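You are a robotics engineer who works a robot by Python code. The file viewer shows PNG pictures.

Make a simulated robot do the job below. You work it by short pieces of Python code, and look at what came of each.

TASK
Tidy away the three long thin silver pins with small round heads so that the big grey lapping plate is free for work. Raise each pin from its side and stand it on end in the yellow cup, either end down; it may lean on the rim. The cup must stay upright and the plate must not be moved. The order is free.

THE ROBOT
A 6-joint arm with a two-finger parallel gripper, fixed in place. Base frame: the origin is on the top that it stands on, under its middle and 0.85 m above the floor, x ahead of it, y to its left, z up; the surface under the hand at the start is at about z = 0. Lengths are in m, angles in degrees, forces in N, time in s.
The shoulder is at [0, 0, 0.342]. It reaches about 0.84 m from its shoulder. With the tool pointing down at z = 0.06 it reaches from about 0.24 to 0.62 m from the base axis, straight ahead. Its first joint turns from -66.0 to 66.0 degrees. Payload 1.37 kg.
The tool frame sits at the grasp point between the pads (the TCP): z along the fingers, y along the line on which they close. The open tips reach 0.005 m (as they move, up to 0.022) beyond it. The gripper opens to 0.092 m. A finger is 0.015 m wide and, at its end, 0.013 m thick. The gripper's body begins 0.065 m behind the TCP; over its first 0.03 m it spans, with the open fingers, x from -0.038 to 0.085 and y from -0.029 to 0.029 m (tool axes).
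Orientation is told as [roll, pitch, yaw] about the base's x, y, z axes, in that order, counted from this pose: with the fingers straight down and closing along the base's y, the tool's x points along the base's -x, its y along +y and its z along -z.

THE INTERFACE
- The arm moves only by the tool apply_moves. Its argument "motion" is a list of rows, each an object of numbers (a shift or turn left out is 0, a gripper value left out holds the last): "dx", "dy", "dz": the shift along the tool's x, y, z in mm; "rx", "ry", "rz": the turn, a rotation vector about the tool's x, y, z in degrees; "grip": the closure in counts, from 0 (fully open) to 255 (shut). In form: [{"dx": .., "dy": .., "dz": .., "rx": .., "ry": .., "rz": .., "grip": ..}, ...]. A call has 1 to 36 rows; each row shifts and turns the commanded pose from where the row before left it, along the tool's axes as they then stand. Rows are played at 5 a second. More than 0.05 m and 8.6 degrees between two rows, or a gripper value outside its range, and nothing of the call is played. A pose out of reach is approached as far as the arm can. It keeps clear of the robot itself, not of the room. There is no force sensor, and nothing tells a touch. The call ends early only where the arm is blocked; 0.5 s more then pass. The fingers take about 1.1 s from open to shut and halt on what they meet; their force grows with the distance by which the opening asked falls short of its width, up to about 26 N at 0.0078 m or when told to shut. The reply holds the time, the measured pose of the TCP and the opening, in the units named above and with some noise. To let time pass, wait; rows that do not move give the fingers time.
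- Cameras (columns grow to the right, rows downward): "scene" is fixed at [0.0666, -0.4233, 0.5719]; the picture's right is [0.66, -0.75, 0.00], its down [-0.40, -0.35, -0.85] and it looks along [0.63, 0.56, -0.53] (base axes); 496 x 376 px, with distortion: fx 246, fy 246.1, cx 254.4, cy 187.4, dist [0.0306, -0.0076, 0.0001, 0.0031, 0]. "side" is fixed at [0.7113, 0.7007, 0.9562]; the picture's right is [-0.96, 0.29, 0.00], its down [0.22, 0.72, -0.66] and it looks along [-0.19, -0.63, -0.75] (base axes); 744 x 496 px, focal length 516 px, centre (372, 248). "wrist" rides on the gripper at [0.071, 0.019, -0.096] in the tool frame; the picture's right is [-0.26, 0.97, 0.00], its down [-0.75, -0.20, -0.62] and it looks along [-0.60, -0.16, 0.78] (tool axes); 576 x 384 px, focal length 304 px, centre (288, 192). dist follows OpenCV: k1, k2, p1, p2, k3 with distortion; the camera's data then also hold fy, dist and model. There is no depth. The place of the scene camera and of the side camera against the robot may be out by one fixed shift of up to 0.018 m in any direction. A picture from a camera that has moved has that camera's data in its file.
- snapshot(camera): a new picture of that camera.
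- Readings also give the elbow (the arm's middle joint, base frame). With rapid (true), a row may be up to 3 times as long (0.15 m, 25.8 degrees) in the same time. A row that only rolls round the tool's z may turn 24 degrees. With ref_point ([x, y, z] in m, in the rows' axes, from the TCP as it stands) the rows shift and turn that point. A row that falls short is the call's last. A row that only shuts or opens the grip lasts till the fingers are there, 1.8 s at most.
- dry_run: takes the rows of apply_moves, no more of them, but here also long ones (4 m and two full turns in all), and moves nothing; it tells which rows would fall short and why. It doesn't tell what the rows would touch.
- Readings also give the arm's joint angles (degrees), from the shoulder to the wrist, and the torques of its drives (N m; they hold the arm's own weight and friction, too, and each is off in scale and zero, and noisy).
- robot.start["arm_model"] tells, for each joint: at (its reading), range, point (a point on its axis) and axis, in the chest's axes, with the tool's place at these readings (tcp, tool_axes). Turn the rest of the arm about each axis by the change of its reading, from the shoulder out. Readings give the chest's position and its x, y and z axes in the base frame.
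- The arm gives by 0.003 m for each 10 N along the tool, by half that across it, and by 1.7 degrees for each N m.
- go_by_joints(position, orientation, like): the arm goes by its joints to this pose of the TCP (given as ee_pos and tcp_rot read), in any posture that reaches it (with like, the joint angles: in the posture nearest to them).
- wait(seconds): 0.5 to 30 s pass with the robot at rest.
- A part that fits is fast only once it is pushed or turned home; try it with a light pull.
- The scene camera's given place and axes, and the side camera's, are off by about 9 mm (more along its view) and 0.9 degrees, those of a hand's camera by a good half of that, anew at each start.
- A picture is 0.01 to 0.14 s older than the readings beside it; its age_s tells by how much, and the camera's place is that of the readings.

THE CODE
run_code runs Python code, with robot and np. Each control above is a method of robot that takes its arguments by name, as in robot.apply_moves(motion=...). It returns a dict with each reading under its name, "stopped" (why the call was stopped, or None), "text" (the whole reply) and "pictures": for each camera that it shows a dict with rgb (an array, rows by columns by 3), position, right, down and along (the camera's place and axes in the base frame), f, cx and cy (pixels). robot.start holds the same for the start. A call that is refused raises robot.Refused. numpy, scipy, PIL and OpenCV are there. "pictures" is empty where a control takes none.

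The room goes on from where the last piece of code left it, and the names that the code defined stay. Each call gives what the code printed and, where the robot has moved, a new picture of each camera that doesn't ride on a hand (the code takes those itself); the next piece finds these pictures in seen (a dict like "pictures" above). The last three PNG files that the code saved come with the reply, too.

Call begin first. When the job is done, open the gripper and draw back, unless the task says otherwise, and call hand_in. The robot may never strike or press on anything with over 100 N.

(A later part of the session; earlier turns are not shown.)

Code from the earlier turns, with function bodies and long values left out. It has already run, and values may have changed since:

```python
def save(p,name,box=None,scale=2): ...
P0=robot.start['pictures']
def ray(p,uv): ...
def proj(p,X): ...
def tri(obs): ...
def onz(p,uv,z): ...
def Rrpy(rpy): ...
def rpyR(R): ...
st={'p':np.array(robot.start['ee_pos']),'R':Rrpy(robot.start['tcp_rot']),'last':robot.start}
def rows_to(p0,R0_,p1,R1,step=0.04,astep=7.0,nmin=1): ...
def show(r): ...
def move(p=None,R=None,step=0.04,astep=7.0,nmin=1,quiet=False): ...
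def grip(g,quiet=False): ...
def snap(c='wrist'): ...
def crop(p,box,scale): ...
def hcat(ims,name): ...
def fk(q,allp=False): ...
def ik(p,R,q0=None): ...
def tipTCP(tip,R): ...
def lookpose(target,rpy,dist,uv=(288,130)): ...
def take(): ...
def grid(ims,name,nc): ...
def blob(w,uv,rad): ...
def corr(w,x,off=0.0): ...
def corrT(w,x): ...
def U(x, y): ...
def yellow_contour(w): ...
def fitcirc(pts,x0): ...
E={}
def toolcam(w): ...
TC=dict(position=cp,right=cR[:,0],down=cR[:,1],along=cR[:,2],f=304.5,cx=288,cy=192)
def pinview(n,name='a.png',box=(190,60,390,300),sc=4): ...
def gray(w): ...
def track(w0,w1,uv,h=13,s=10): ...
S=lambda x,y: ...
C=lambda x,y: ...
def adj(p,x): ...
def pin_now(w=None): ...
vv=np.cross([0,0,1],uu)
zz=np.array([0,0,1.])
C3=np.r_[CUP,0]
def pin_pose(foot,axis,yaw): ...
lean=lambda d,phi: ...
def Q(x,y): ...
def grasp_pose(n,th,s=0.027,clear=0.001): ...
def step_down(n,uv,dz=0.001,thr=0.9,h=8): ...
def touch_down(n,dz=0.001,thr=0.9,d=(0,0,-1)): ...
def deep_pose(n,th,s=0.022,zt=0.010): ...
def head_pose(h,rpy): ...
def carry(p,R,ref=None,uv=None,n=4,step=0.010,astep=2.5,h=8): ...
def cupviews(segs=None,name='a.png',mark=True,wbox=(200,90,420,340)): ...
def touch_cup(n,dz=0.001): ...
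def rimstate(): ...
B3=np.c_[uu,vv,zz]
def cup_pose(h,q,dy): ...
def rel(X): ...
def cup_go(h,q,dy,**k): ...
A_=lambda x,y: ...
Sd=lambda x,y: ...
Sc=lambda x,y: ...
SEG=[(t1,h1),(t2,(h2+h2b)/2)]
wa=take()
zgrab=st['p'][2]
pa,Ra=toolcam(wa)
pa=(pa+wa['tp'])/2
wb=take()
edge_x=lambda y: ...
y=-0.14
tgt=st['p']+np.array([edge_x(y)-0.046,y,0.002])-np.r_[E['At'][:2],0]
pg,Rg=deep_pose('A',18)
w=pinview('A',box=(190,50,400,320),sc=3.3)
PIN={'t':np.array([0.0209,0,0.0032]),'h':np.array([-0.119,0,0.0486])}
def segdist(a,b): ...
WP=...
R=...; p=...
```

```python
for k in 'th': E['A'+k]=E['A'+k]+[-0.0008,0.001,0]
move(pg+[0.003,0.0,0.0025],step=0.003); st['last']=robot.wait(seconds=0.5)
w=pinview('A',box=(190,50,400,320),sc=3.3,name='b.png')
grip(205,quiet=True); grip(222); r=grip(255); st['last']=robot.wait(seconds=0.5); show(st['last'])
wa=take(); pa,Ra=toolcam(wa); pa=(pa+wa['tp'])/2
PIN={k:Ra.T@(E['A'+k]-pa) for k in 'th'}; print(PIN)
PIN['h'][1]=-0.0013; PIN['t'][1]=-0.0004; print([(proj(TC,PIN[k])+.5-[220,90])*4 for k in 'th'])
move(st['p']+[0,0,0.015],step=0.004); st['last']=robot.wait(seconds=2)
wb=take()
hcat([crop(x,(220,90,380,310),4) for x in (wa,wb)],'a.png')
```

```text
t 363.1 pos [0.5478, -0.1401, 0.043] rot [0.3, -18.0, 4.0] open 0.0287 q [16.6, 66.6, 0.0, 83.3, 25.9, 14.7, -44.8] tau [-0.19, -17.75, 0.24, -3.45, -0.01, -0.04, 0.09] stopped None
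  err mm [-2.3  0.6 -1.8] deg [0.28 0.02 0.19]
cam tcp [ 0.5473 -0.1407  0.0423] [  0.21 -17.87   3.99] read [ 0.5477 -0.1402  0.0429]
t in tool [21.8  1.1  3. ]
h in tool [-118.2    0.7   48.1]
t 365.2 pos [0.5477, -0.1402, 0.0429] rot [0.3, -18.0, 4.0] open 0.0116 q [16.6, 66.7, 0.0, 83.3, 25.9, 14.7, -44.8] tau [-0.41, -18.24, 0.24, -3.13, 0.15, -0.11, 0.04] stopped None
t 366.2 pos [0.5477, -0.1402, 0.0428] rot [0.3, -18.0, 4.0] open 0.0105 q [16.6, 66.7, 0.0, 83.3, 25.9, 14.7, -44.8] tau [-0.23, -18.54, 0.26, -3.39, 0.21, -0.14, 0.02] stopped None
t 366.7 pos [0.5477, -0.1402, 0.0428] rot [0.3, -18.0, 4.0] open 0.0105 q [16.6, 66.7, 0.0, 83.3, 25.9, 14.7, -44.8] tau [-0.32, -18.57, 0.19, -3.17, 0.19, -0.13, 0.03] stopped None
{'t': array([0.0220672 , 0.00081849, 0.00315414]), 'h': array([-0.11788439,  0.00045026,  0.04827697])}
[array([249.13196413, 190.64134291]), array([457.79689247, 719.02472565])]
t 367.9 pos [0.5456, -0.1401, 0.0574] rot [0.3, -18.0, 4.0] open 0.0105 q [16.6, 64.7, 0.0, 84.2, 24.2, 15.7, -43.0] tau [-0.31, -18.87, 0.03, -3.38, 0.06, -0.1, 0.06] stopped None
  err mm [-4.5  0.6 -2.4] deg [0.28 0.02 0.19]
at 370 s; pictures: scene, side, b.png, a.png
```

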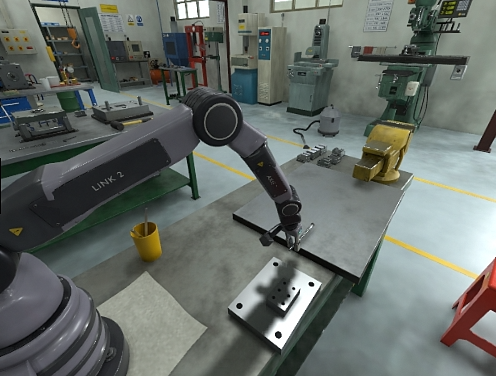

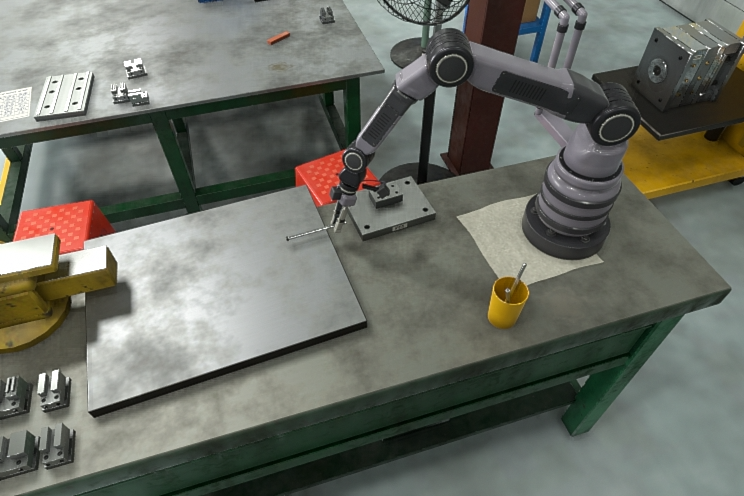

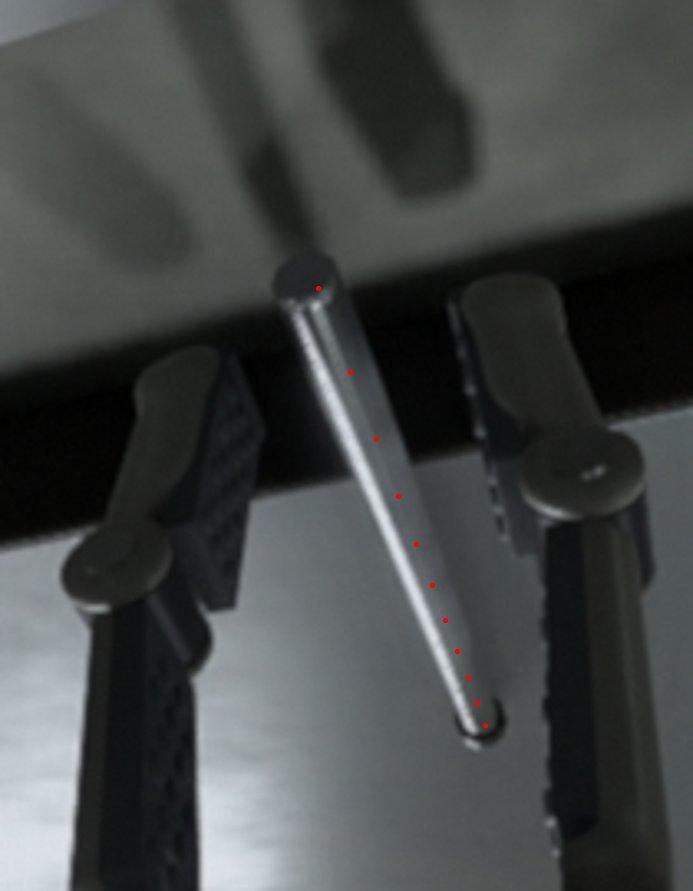

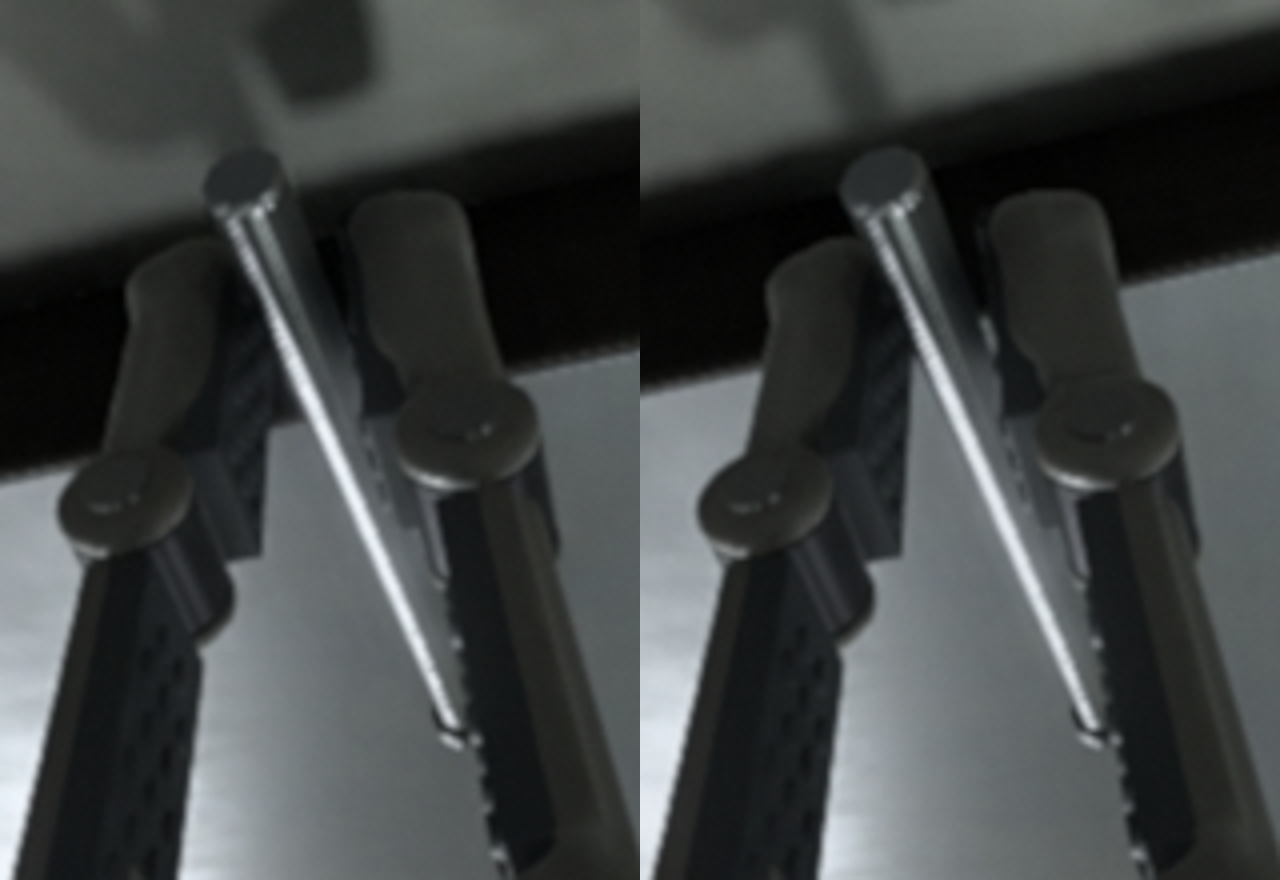

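```python
UVt=[(333,273),(281,135)]; st['ref']=wb
DY=-80
p0,R0w=cup_pose(*WP[0],DY)
path=[head_pose([0.64,-0.05,0.052],[0,3,0]),head_pose([0.50,0.02,0.052],[0,20,-5]),head_pose([0.38,0.05,0.045],[0,52,-20]),(C3+vv*0.10+zz*0.125-R0w@PIN['h'],R0w),(p0,R0w)]
q=None
for p,R in path:
    q,e=ik(p,R,q); print(p.round(3),q,e); assert e<0.1
for (p,R),n in zip(path,(3,2,3,3,2)): carry(p,R,n=n)
st['last']=robot.wait(seconds=0.5)
t,h=pin_now(); print(rel(h),rel(t))
w=cupviews(SEG+[(t,h)],wbox=(200,100,460,384))
```

```text
[ 0.525 -0.049  0.106] [ 5.2 60.8  0.  77.7 -0.4 44.5 -4.9] 0.0
[0.406 0.03  0.138] [-2.9 51.2  0.  97.   3.4 51.7  5.3] 0.0
[0.348 0.063 0.168] [-1.3 57.2  0.  91.1 16.8 82.1 11.1] 0.0
[0.351 0.102 0.249] [  3.2  57.6   0.   90.9  40.  104.   24.8] 0.0
[0.302 0.173 0.249] [ -5.6  53.4   0.  103.5  47.4  95.2  21.9] 0.0
[0.5397, -0.1097, 0.0725] [0.3, -10.8, 2.9] 0.0105 [0.375 0.125] [ 0.    -0.125] [7.7, 23.9, -22.3]
[0.5309, -0.0787, 0.0886] [-0.2, -3.9, 1.3] 0.0105 [ 0.125 -0.125] [-0.25  0.5 ] [1.1, 33.2, -10.8]
[0.5231, -0.0476, 0.1046] [0.0, 3.3, 0.1] 0.0105 [ 0.125 -0.125] [-0.375  0.125] [-0.5, 44.2, -4.8]
[0.4617, -0.0092, 0.1214] [0.0, 11.5, -2.3] 0.0105 [ 0.125 -0.125] [0.25 0.  ] [0.3, 47.2, 0.9]
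[0.4028, 0.0289, 0.1374] [0.0, 20.2, -5.2] 0.0105 [ 0.125 -0.125] [-0.25  -0.375] [3.5, 51.3, 5.3]
[0.3855, 0.04, 0.1452] [1.2, 30.7, -9.1] 0.0105 [ 0.    -0.125] [ 0.    -0.125] [7.9, 62.8, 6.4]
[0.3643, 0.0514, 0.155] [1.0, 41.6, -14.3] 0.0105 [-0.125  0.   ] [-0.125 -0.5  ] [12.3, 72.9, 8.7]
[0.3448, 0.0638, 0.1654] [-0.1, 51.9, -20.1] 0.0105 [-0.125  0.   ] [ 0.    -0.625] [16.8, 81.2, 11.0]
[0.345, 0.0761, 0.1917] [-0.5, 61.7, -28.5] 0.0105 [0.    0.125] [0.  0.5] [24.0, 91.0, 14.6]
[0.347, 0.0898, 0.2203] [-5.8, 70.4, -41.4] 0.0105 [-0.25  0.  ] [ 1.125 -0.5  ] [31.6, 98.0, 19.4]
[0.3481, 0.1038, 0.2468] [-25.4, 78.8, -68.4] 0.0105 [-0.125  0.125] [0.25 0.  ] [40.2, 103.6, 24.5]
[0.3239, 0.1381, 0.2481] [-25.2, 78.6, -68.3] 0.0105 [ 0.25 -0.25] [0. 0.] [43.5, 99.0, 23.0]
[0.2983, 0.1746, 0.249] [-25.2, 78.7, -68.2] 0.0105 [0.75  5.625] [0. 0.] [47.6, 94.9, 21.6]
[ -0.   11.4 124.5] [-16.5  28.  269.6]
at 389 s; pictures: scene, side, a.png
```

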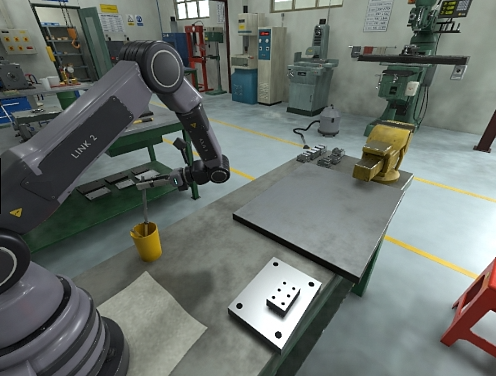

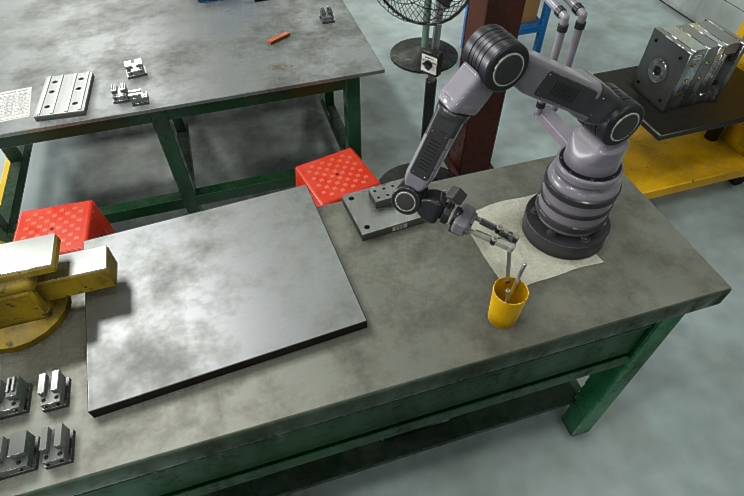

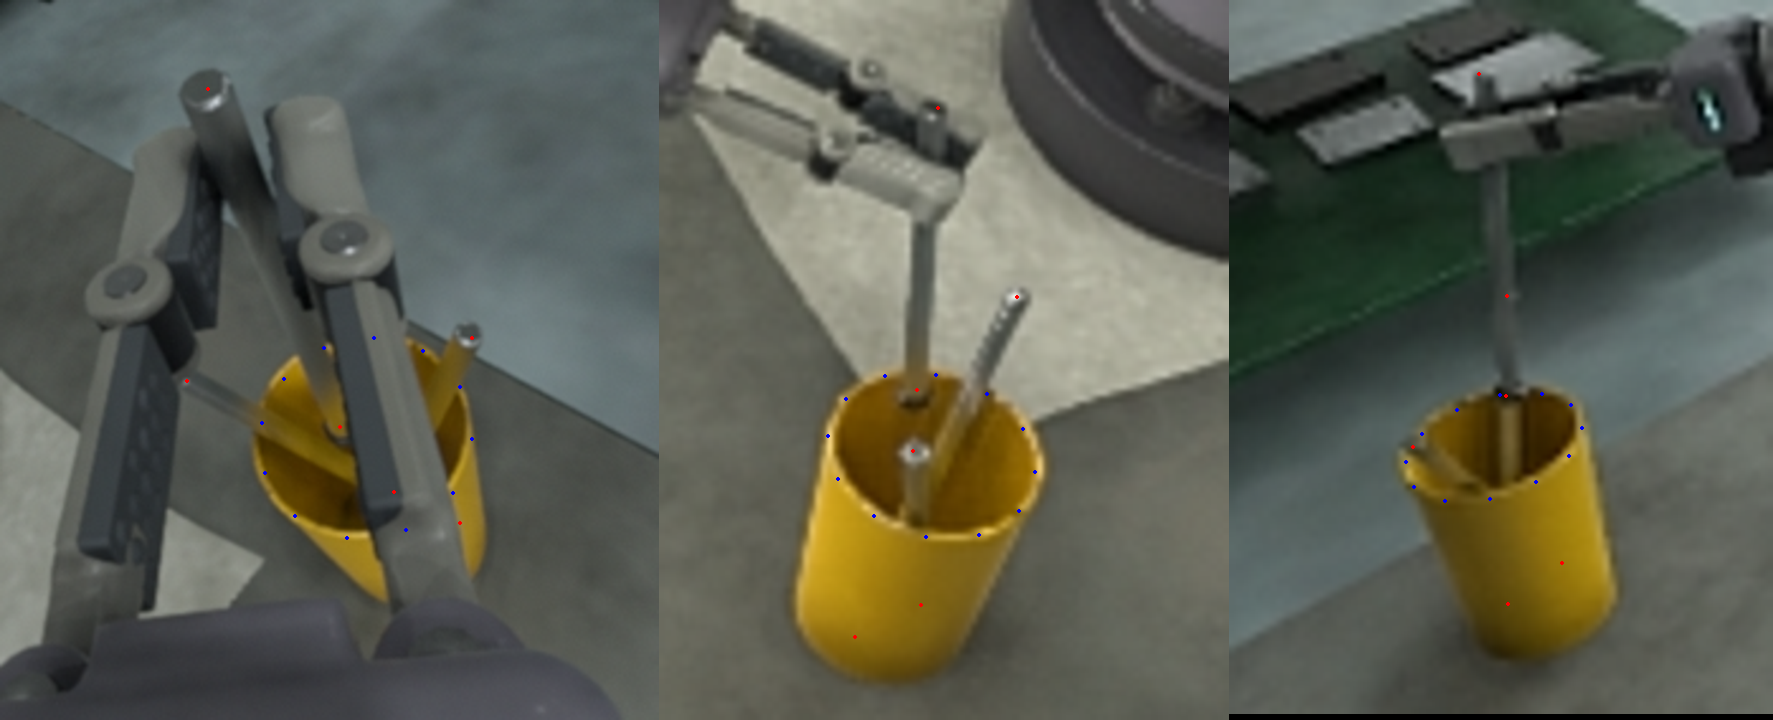

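```python
OFF=B3@np.array([-0.0007,0.0020,0.0])
for h,q in WP[1:6]:
    cup_go(h,q,DY)
w=cupviews(SEG+[pin_now()],wbox=(170,100,460,380))
```

```text
head [-1.1 17.  77.7] at rim [-4.5 19.2 96.7] r 19.8 cup px [ 0.    -0.125] 0.61
   tau [-0.09, -16.4, 0.1, -1.74, 0.39, 0.61, 0.03] 0.0105
head [ 0.4 17.3 53.6] at rim [-6.  20.9 96.7] r 21.7 cup px [ 0.    -0.125] 0.65
   tau [-0.19, -16.15, 0.16, -1.76, 0.36, 0.65, 0.07] 0.0105
head [ 4.4 14.7 38. ] at rim [-6.  21.4 96.7] r 22.2 cup px [ 0.    -0.125] 0.6
   tau [-0.42, -16.56, 0.17, -1.53, 0.32, 0.6, 0.04] 0.0105
head [ 8.7 12.  25.2] at rim [-5.8 23.  96.7] r 23.7 cup px [0. 0.] 0.63
   tau [-0.39, -16.93, 0.16, -1.58, 0.32, 0.63, 0.03] 0.0105
head [11.8  8.7 14.9] at rim [-5.6 22.7 96.7] r 23.4 cup px [0.    0.125] 0.61
   tau [-0.26, -16.93, 0.07, -1.29, 0.3, 0.61, 0.04] 0.0105
at 397 s; pictures: scene, side, a.png
```

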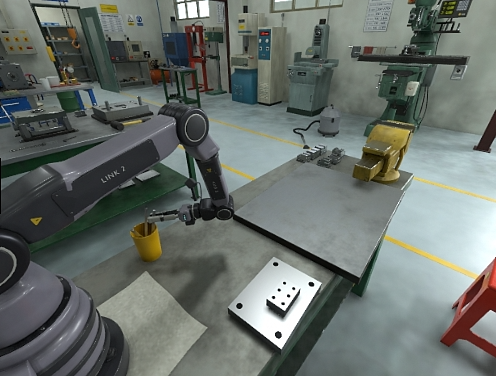

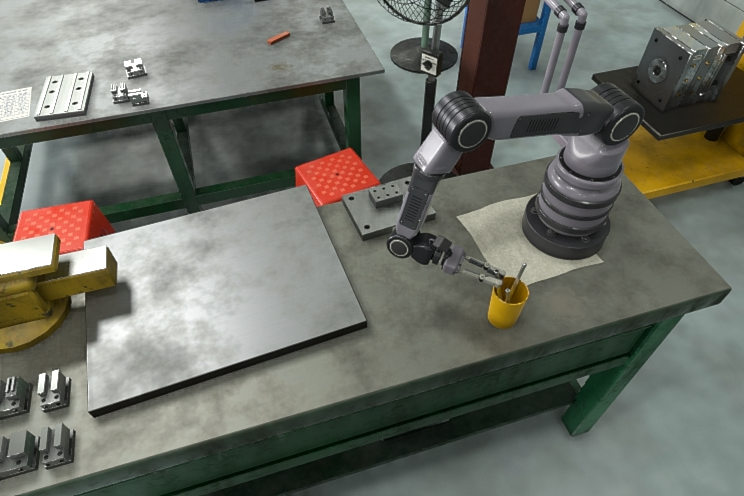

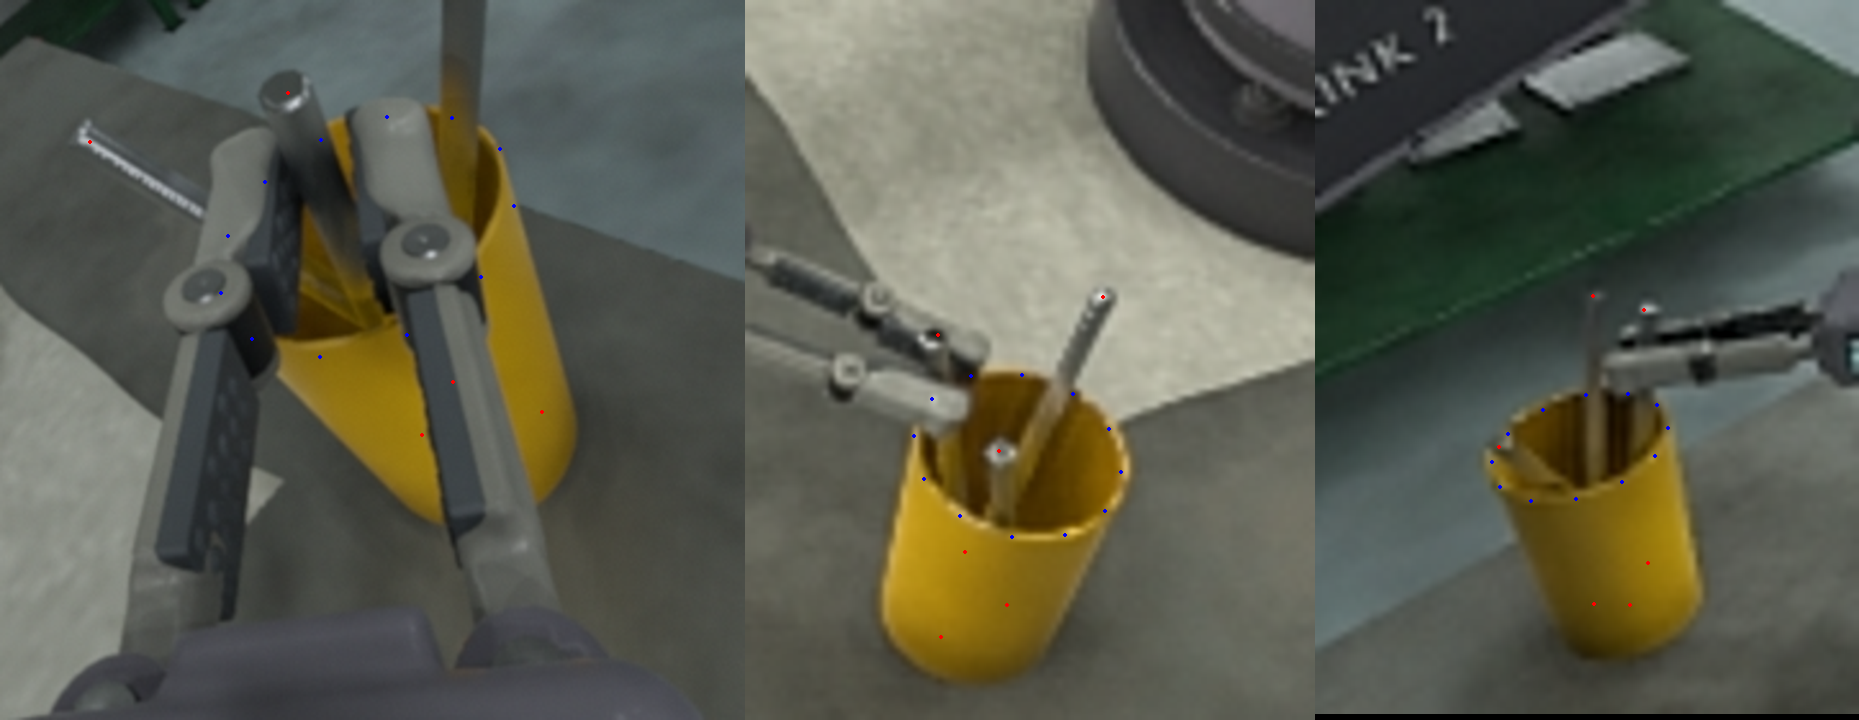

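```python
cup_go((11,8.5,12),(-6,22.3),DY,step=0.002,astep=0.7)
ok=touch_cup(7)
assert ok
move(st['p']+zz*0.001,quiet=True); rimstate(); seg3=pin_now()
grip(227,quiet=True); grip(215,quiet=True); st['last']=robot.wait(seconds=1.0); grip(200); st['last']=robot.wait(seconds=1.5); rimstate()
w=cupviews(SEG+[seg3],wbox=(170,70,460,350))
```

```text
head [11.3  8.9 12.1] at rim [-6.1 22.6 96.7] r 23.4 cup px [0.    0.125] 0.63
   tau [-0.18, -16.61, 0.3, -1.21, 0.32, 0.63, 0.02] 0.0105
cmd [0.302  0.1698 0.132 ] head [11.4  9.9  9.6] [-54.4, 78.7, -96.3] dtau [-0.09  0.43 -0.03  0.04 -0.02] 0.0105
cmd [0.302  0.1698 0.131 ] head [11.7  9.9  9.5] [-54.4, 78.6, -96.3] dtau [ 0.07  0.45 -0.19  0.01 -0.03] 0.0105
cmd [0.302  0.1698 0.13  ] head [12.1  8.6  8.1] [-54.5, 78.6, -96.3] dtau [-0.1   0.22 -0.19  0.04 -0.05] 0.0105
cmd [0.302  0.1698 0.129 ] head [11.6  9.2  6.7] [-54.8, 78.6, -96.6] dtau [-0.03  0.78 -0.21 -0.06 -0.22] 0.0105
touch
head [10.9  9.5  8.5] at rim [-7.2 23.8 96.7] r 24.8 cup px [0.    0.125] 0.59
t 408.0 pos [0.3012, 0.1707, 0.129] rot [-54.1, 78.6, -96.0] open 0.0197 q [-5.5, 73.0, 0.0, 93.5, 46.5, 92.6, 19.1] tau [-0.34, -16.31, 0.15, -1.28, 0.24, 0.56, 0.03] stopped None
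head [10.9  9.5  8.4] at rim [-7.2 23.8 96.7] r 24.8 cup px [0.    0.125] 0.54
at 410 s; pictures: scene, side, a.png
```

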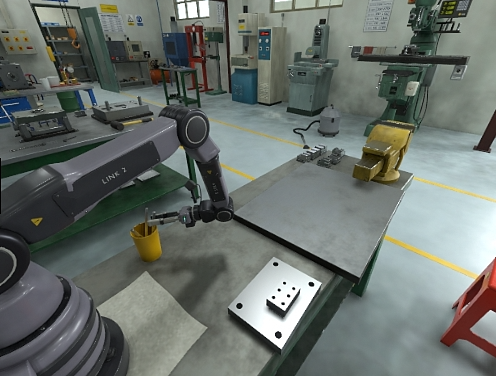

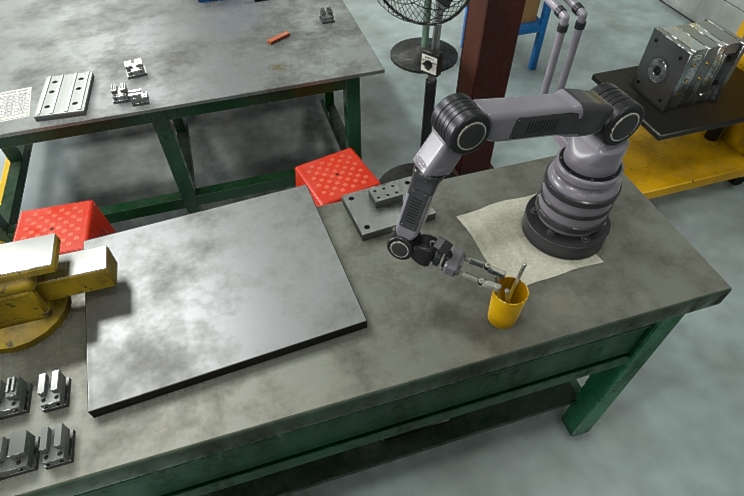

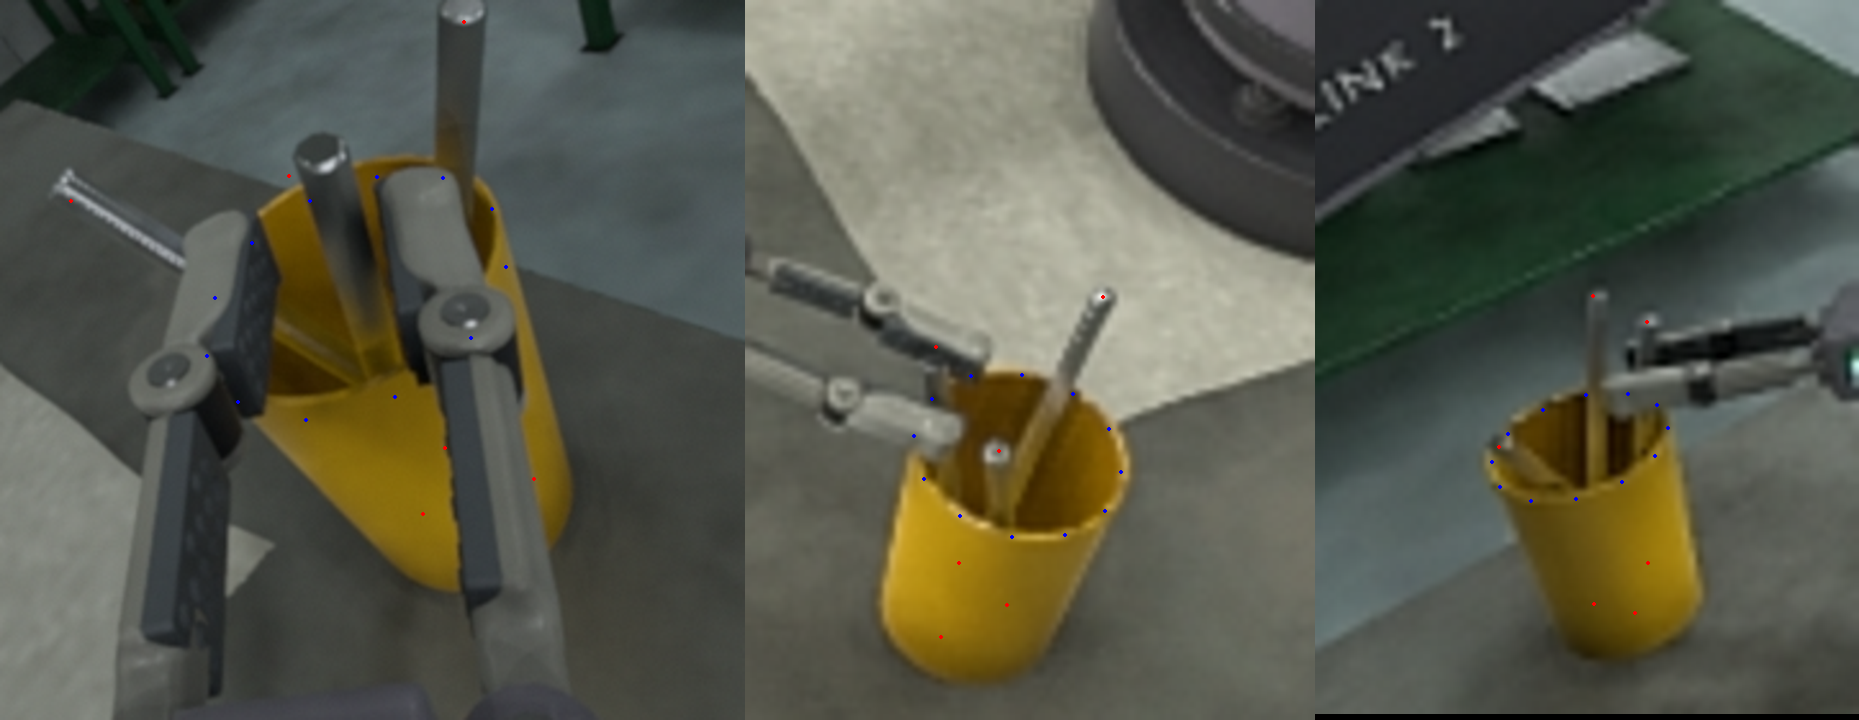

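```python
move(st['p']+st['R'][:,1]*0.007,step=0.0015,quiet=True); st['last']=robot.wait(seconds=1.0)
w=cupviews(SEG,wbox=(170,50,460,330),name='b.png',mark=False)
move(st['p']-st['R'][:,2]*0.02,step=0.002,quiet=True)
move(st['p']-st['R'][:,2]*0.03+zz*0.01,step=0.008,quiet=True); st['last']=robot.wait(seconds=2.0); rimstate()
w=cupviews(SEG,wbox=(150,0,440,280),mark=False)
```

```text
head [-5.7 55.3 21.5] at rim [-21.1  67.6  96.7] r 70.8 cup px [0. 0.] 0.52
at 417 s; pictures: scene, side, b.png, a.png
```

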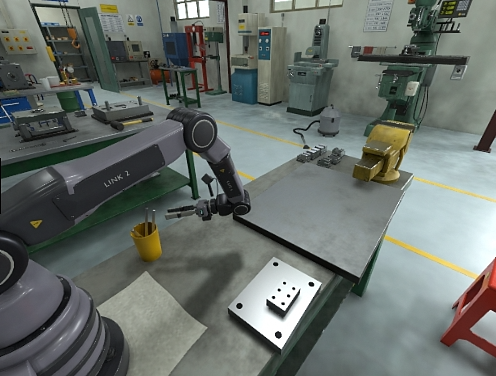

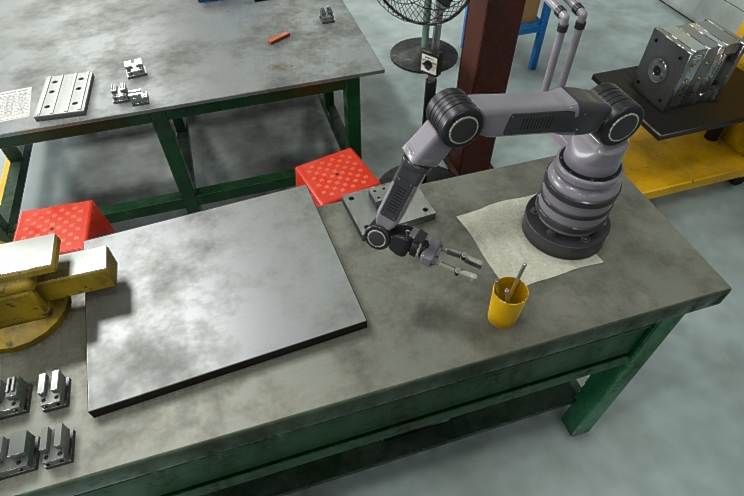

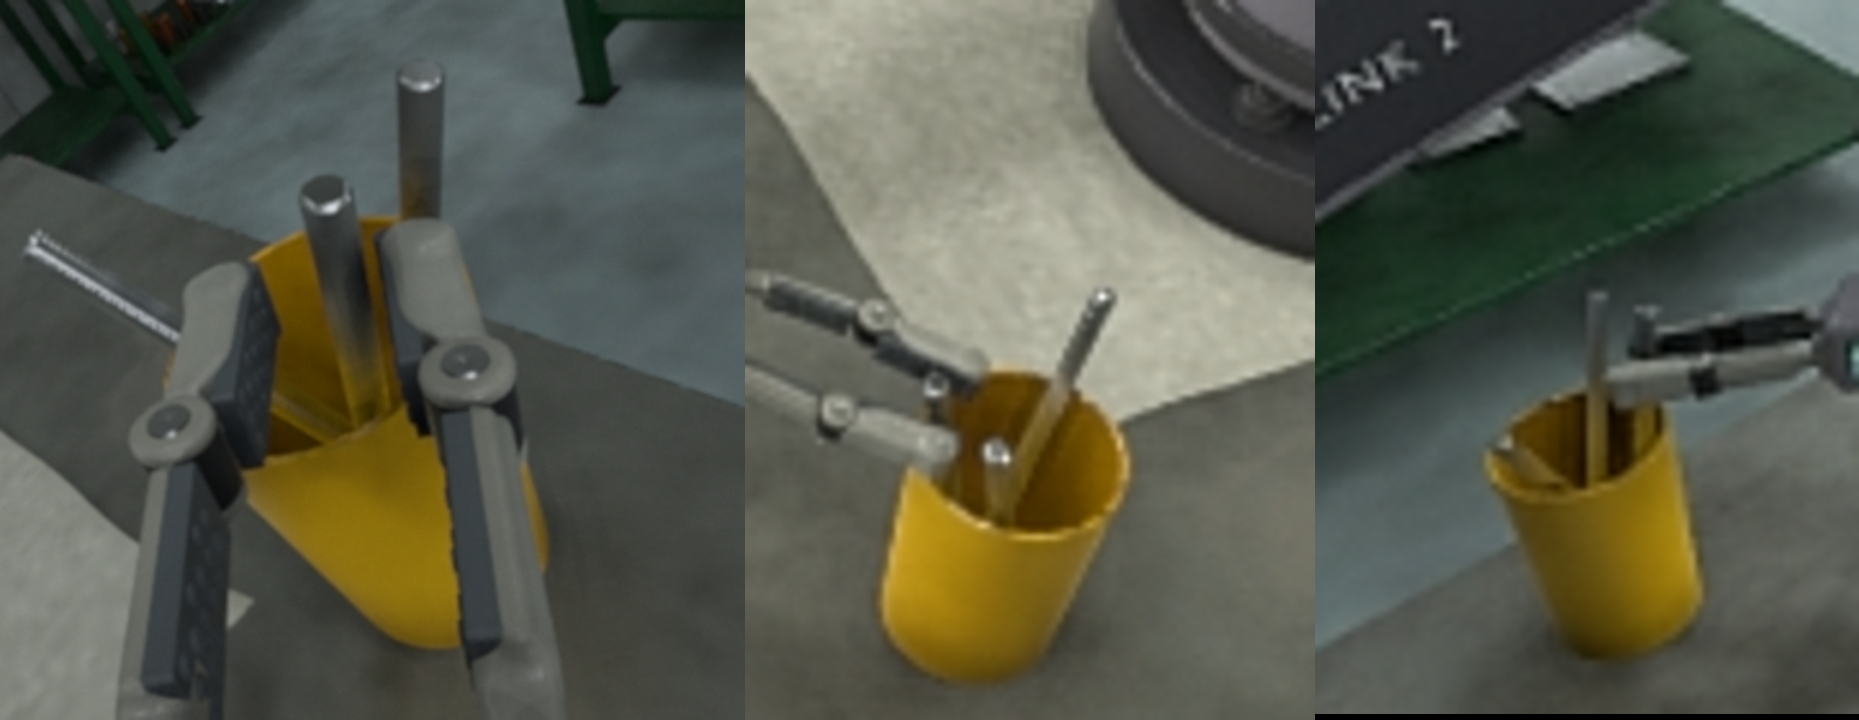

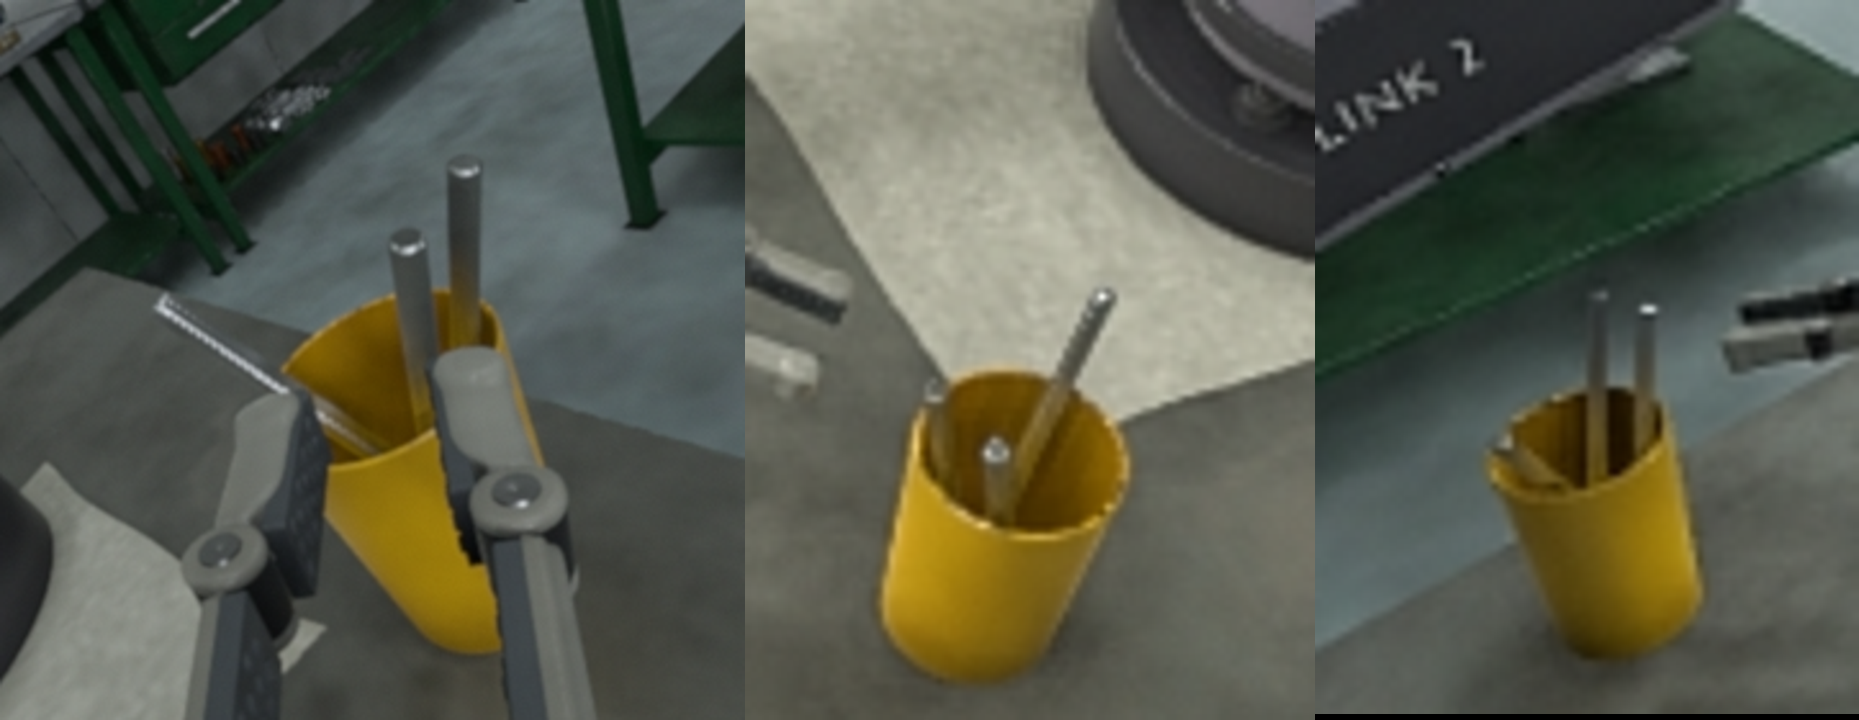

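```python
move(st['p']+vv*0.02+zz*0.11,step=0.02,quiet=True)
grip(0,quiet=True)
p,R=lookpose([0.265,0.192,0.07],[0,30,20],0.31,(288,130)); print(p)
move(p,R,step=0.02,astep=5); st['last']=robot.wait(seconds=0.5); wf=take()
move([0.36,-0.05,0.32],Rrpy([0,5,0]),step=0.03,astep=6)
sa=snap('side'); st['last']=robot.wait(seconds=10); sb=snap('side'); cb_=snap('scene')
print('pins drift',[track(sa,sb,u,h=5,s=3) for u in [(524,264),(507,290),(497,280)]])
for n,uv in dict(plate1=(366,323),plate2=(92,412),plate3=(306,187),cup=(503,318),die=(386,195),vise=(100,268)).items(): print(n,track(P0['side'],sb,uv,h=10,s=5))
hcat([crop(wf,(190,20,400,250),3.2),crop(sb,(465,235,560,335),7)],'a.png')
```

```text
[0.2916801  0.21802579 0.25970831]
t 424.4 pos [0.2901, 0.2178, 0.2594] rot [-0.2, 30.1, 19.8] open 0.0917 q [-33.4, 37.2, 0.0, 99.2, 7.0, 73.2, 9.8] tau [0.03, -14.15, 0.05, -3.22, 0.18, 0.25, 0.07] stopped None
  err mm [-1.6 -0.2 -0.3] deg [-0.2   0.04 -0.1 ]
t 427.5 pos [0.3581, -0.0484, 0.3182] rot [0.0, 5.0, 0.1] open 0.0917 q [7.3, 18.8, 0.0, 111.7, -0.9, 54.5, -6.9] tau [-0.79, -9.92, 0.2, -3.94, -0.07, 0.03, 0.1] stopped None
  err mm [-1.9  1.6 -1.8] deg [0.  0.  0.1]
pins drift [array([0., 0.]), array([0., 0.]), array([0., 0.])]
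plate1 [0. 0.]
plate2 [0. 0.]
plate3 [0. 0.]
cup [-0.375  0.125]
die [0. 0.]
vise [0. 0.]
at 437 s; pictures: scene, side, a.png
```

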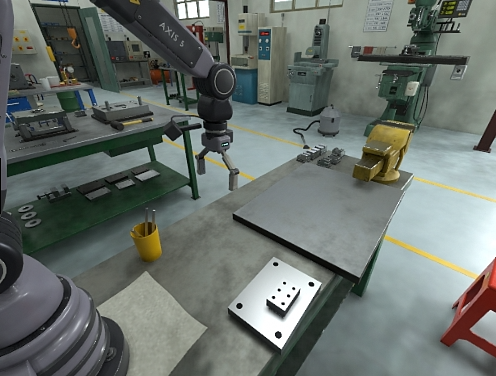

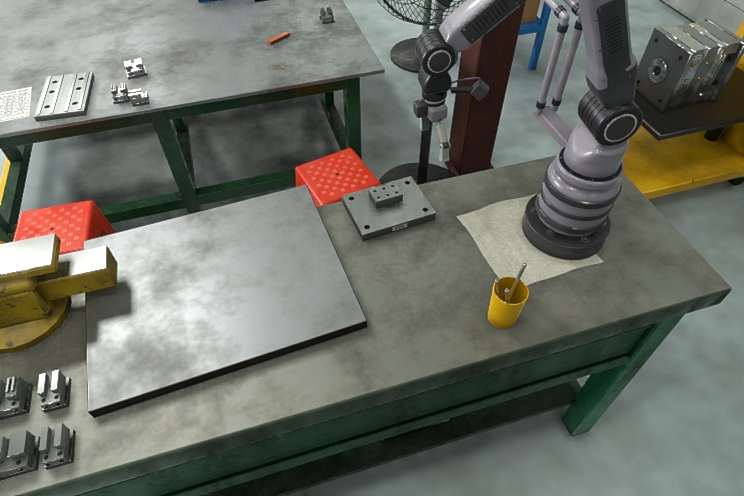

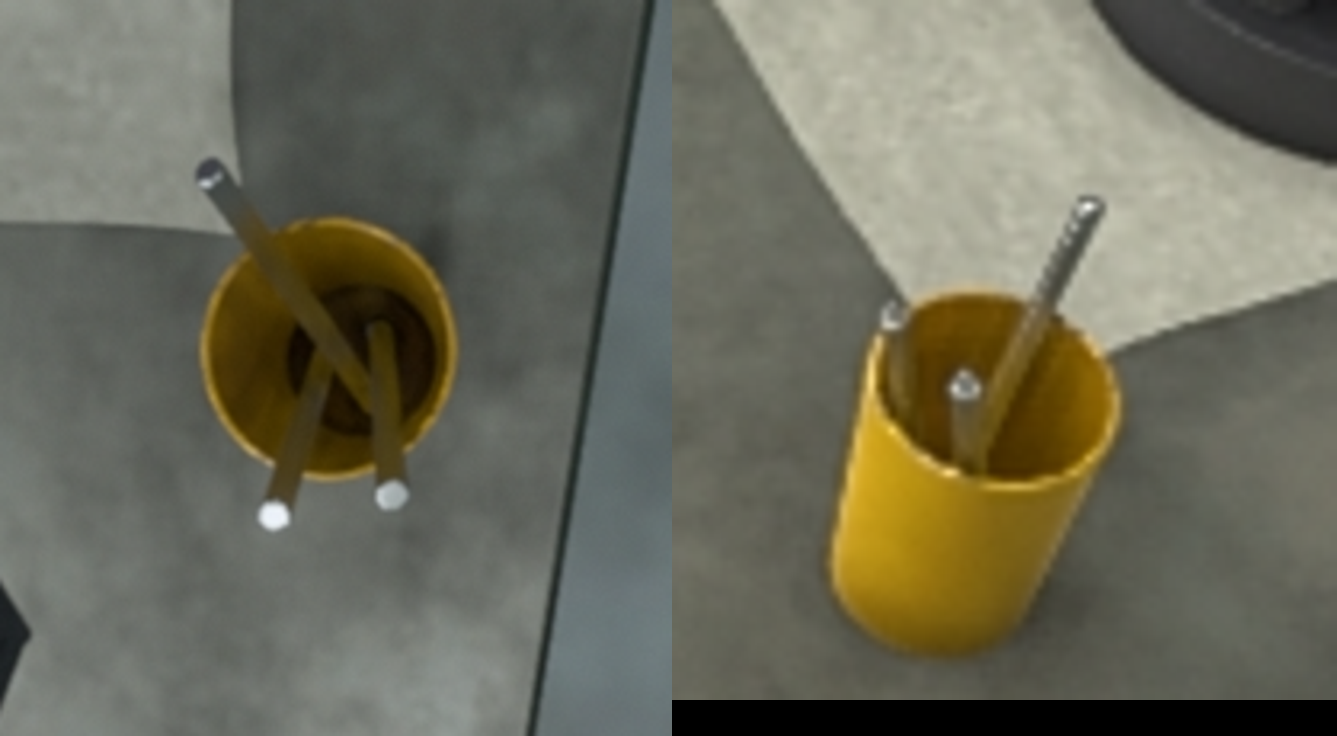

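Request:
hand_in()

```text
Handed in.
```

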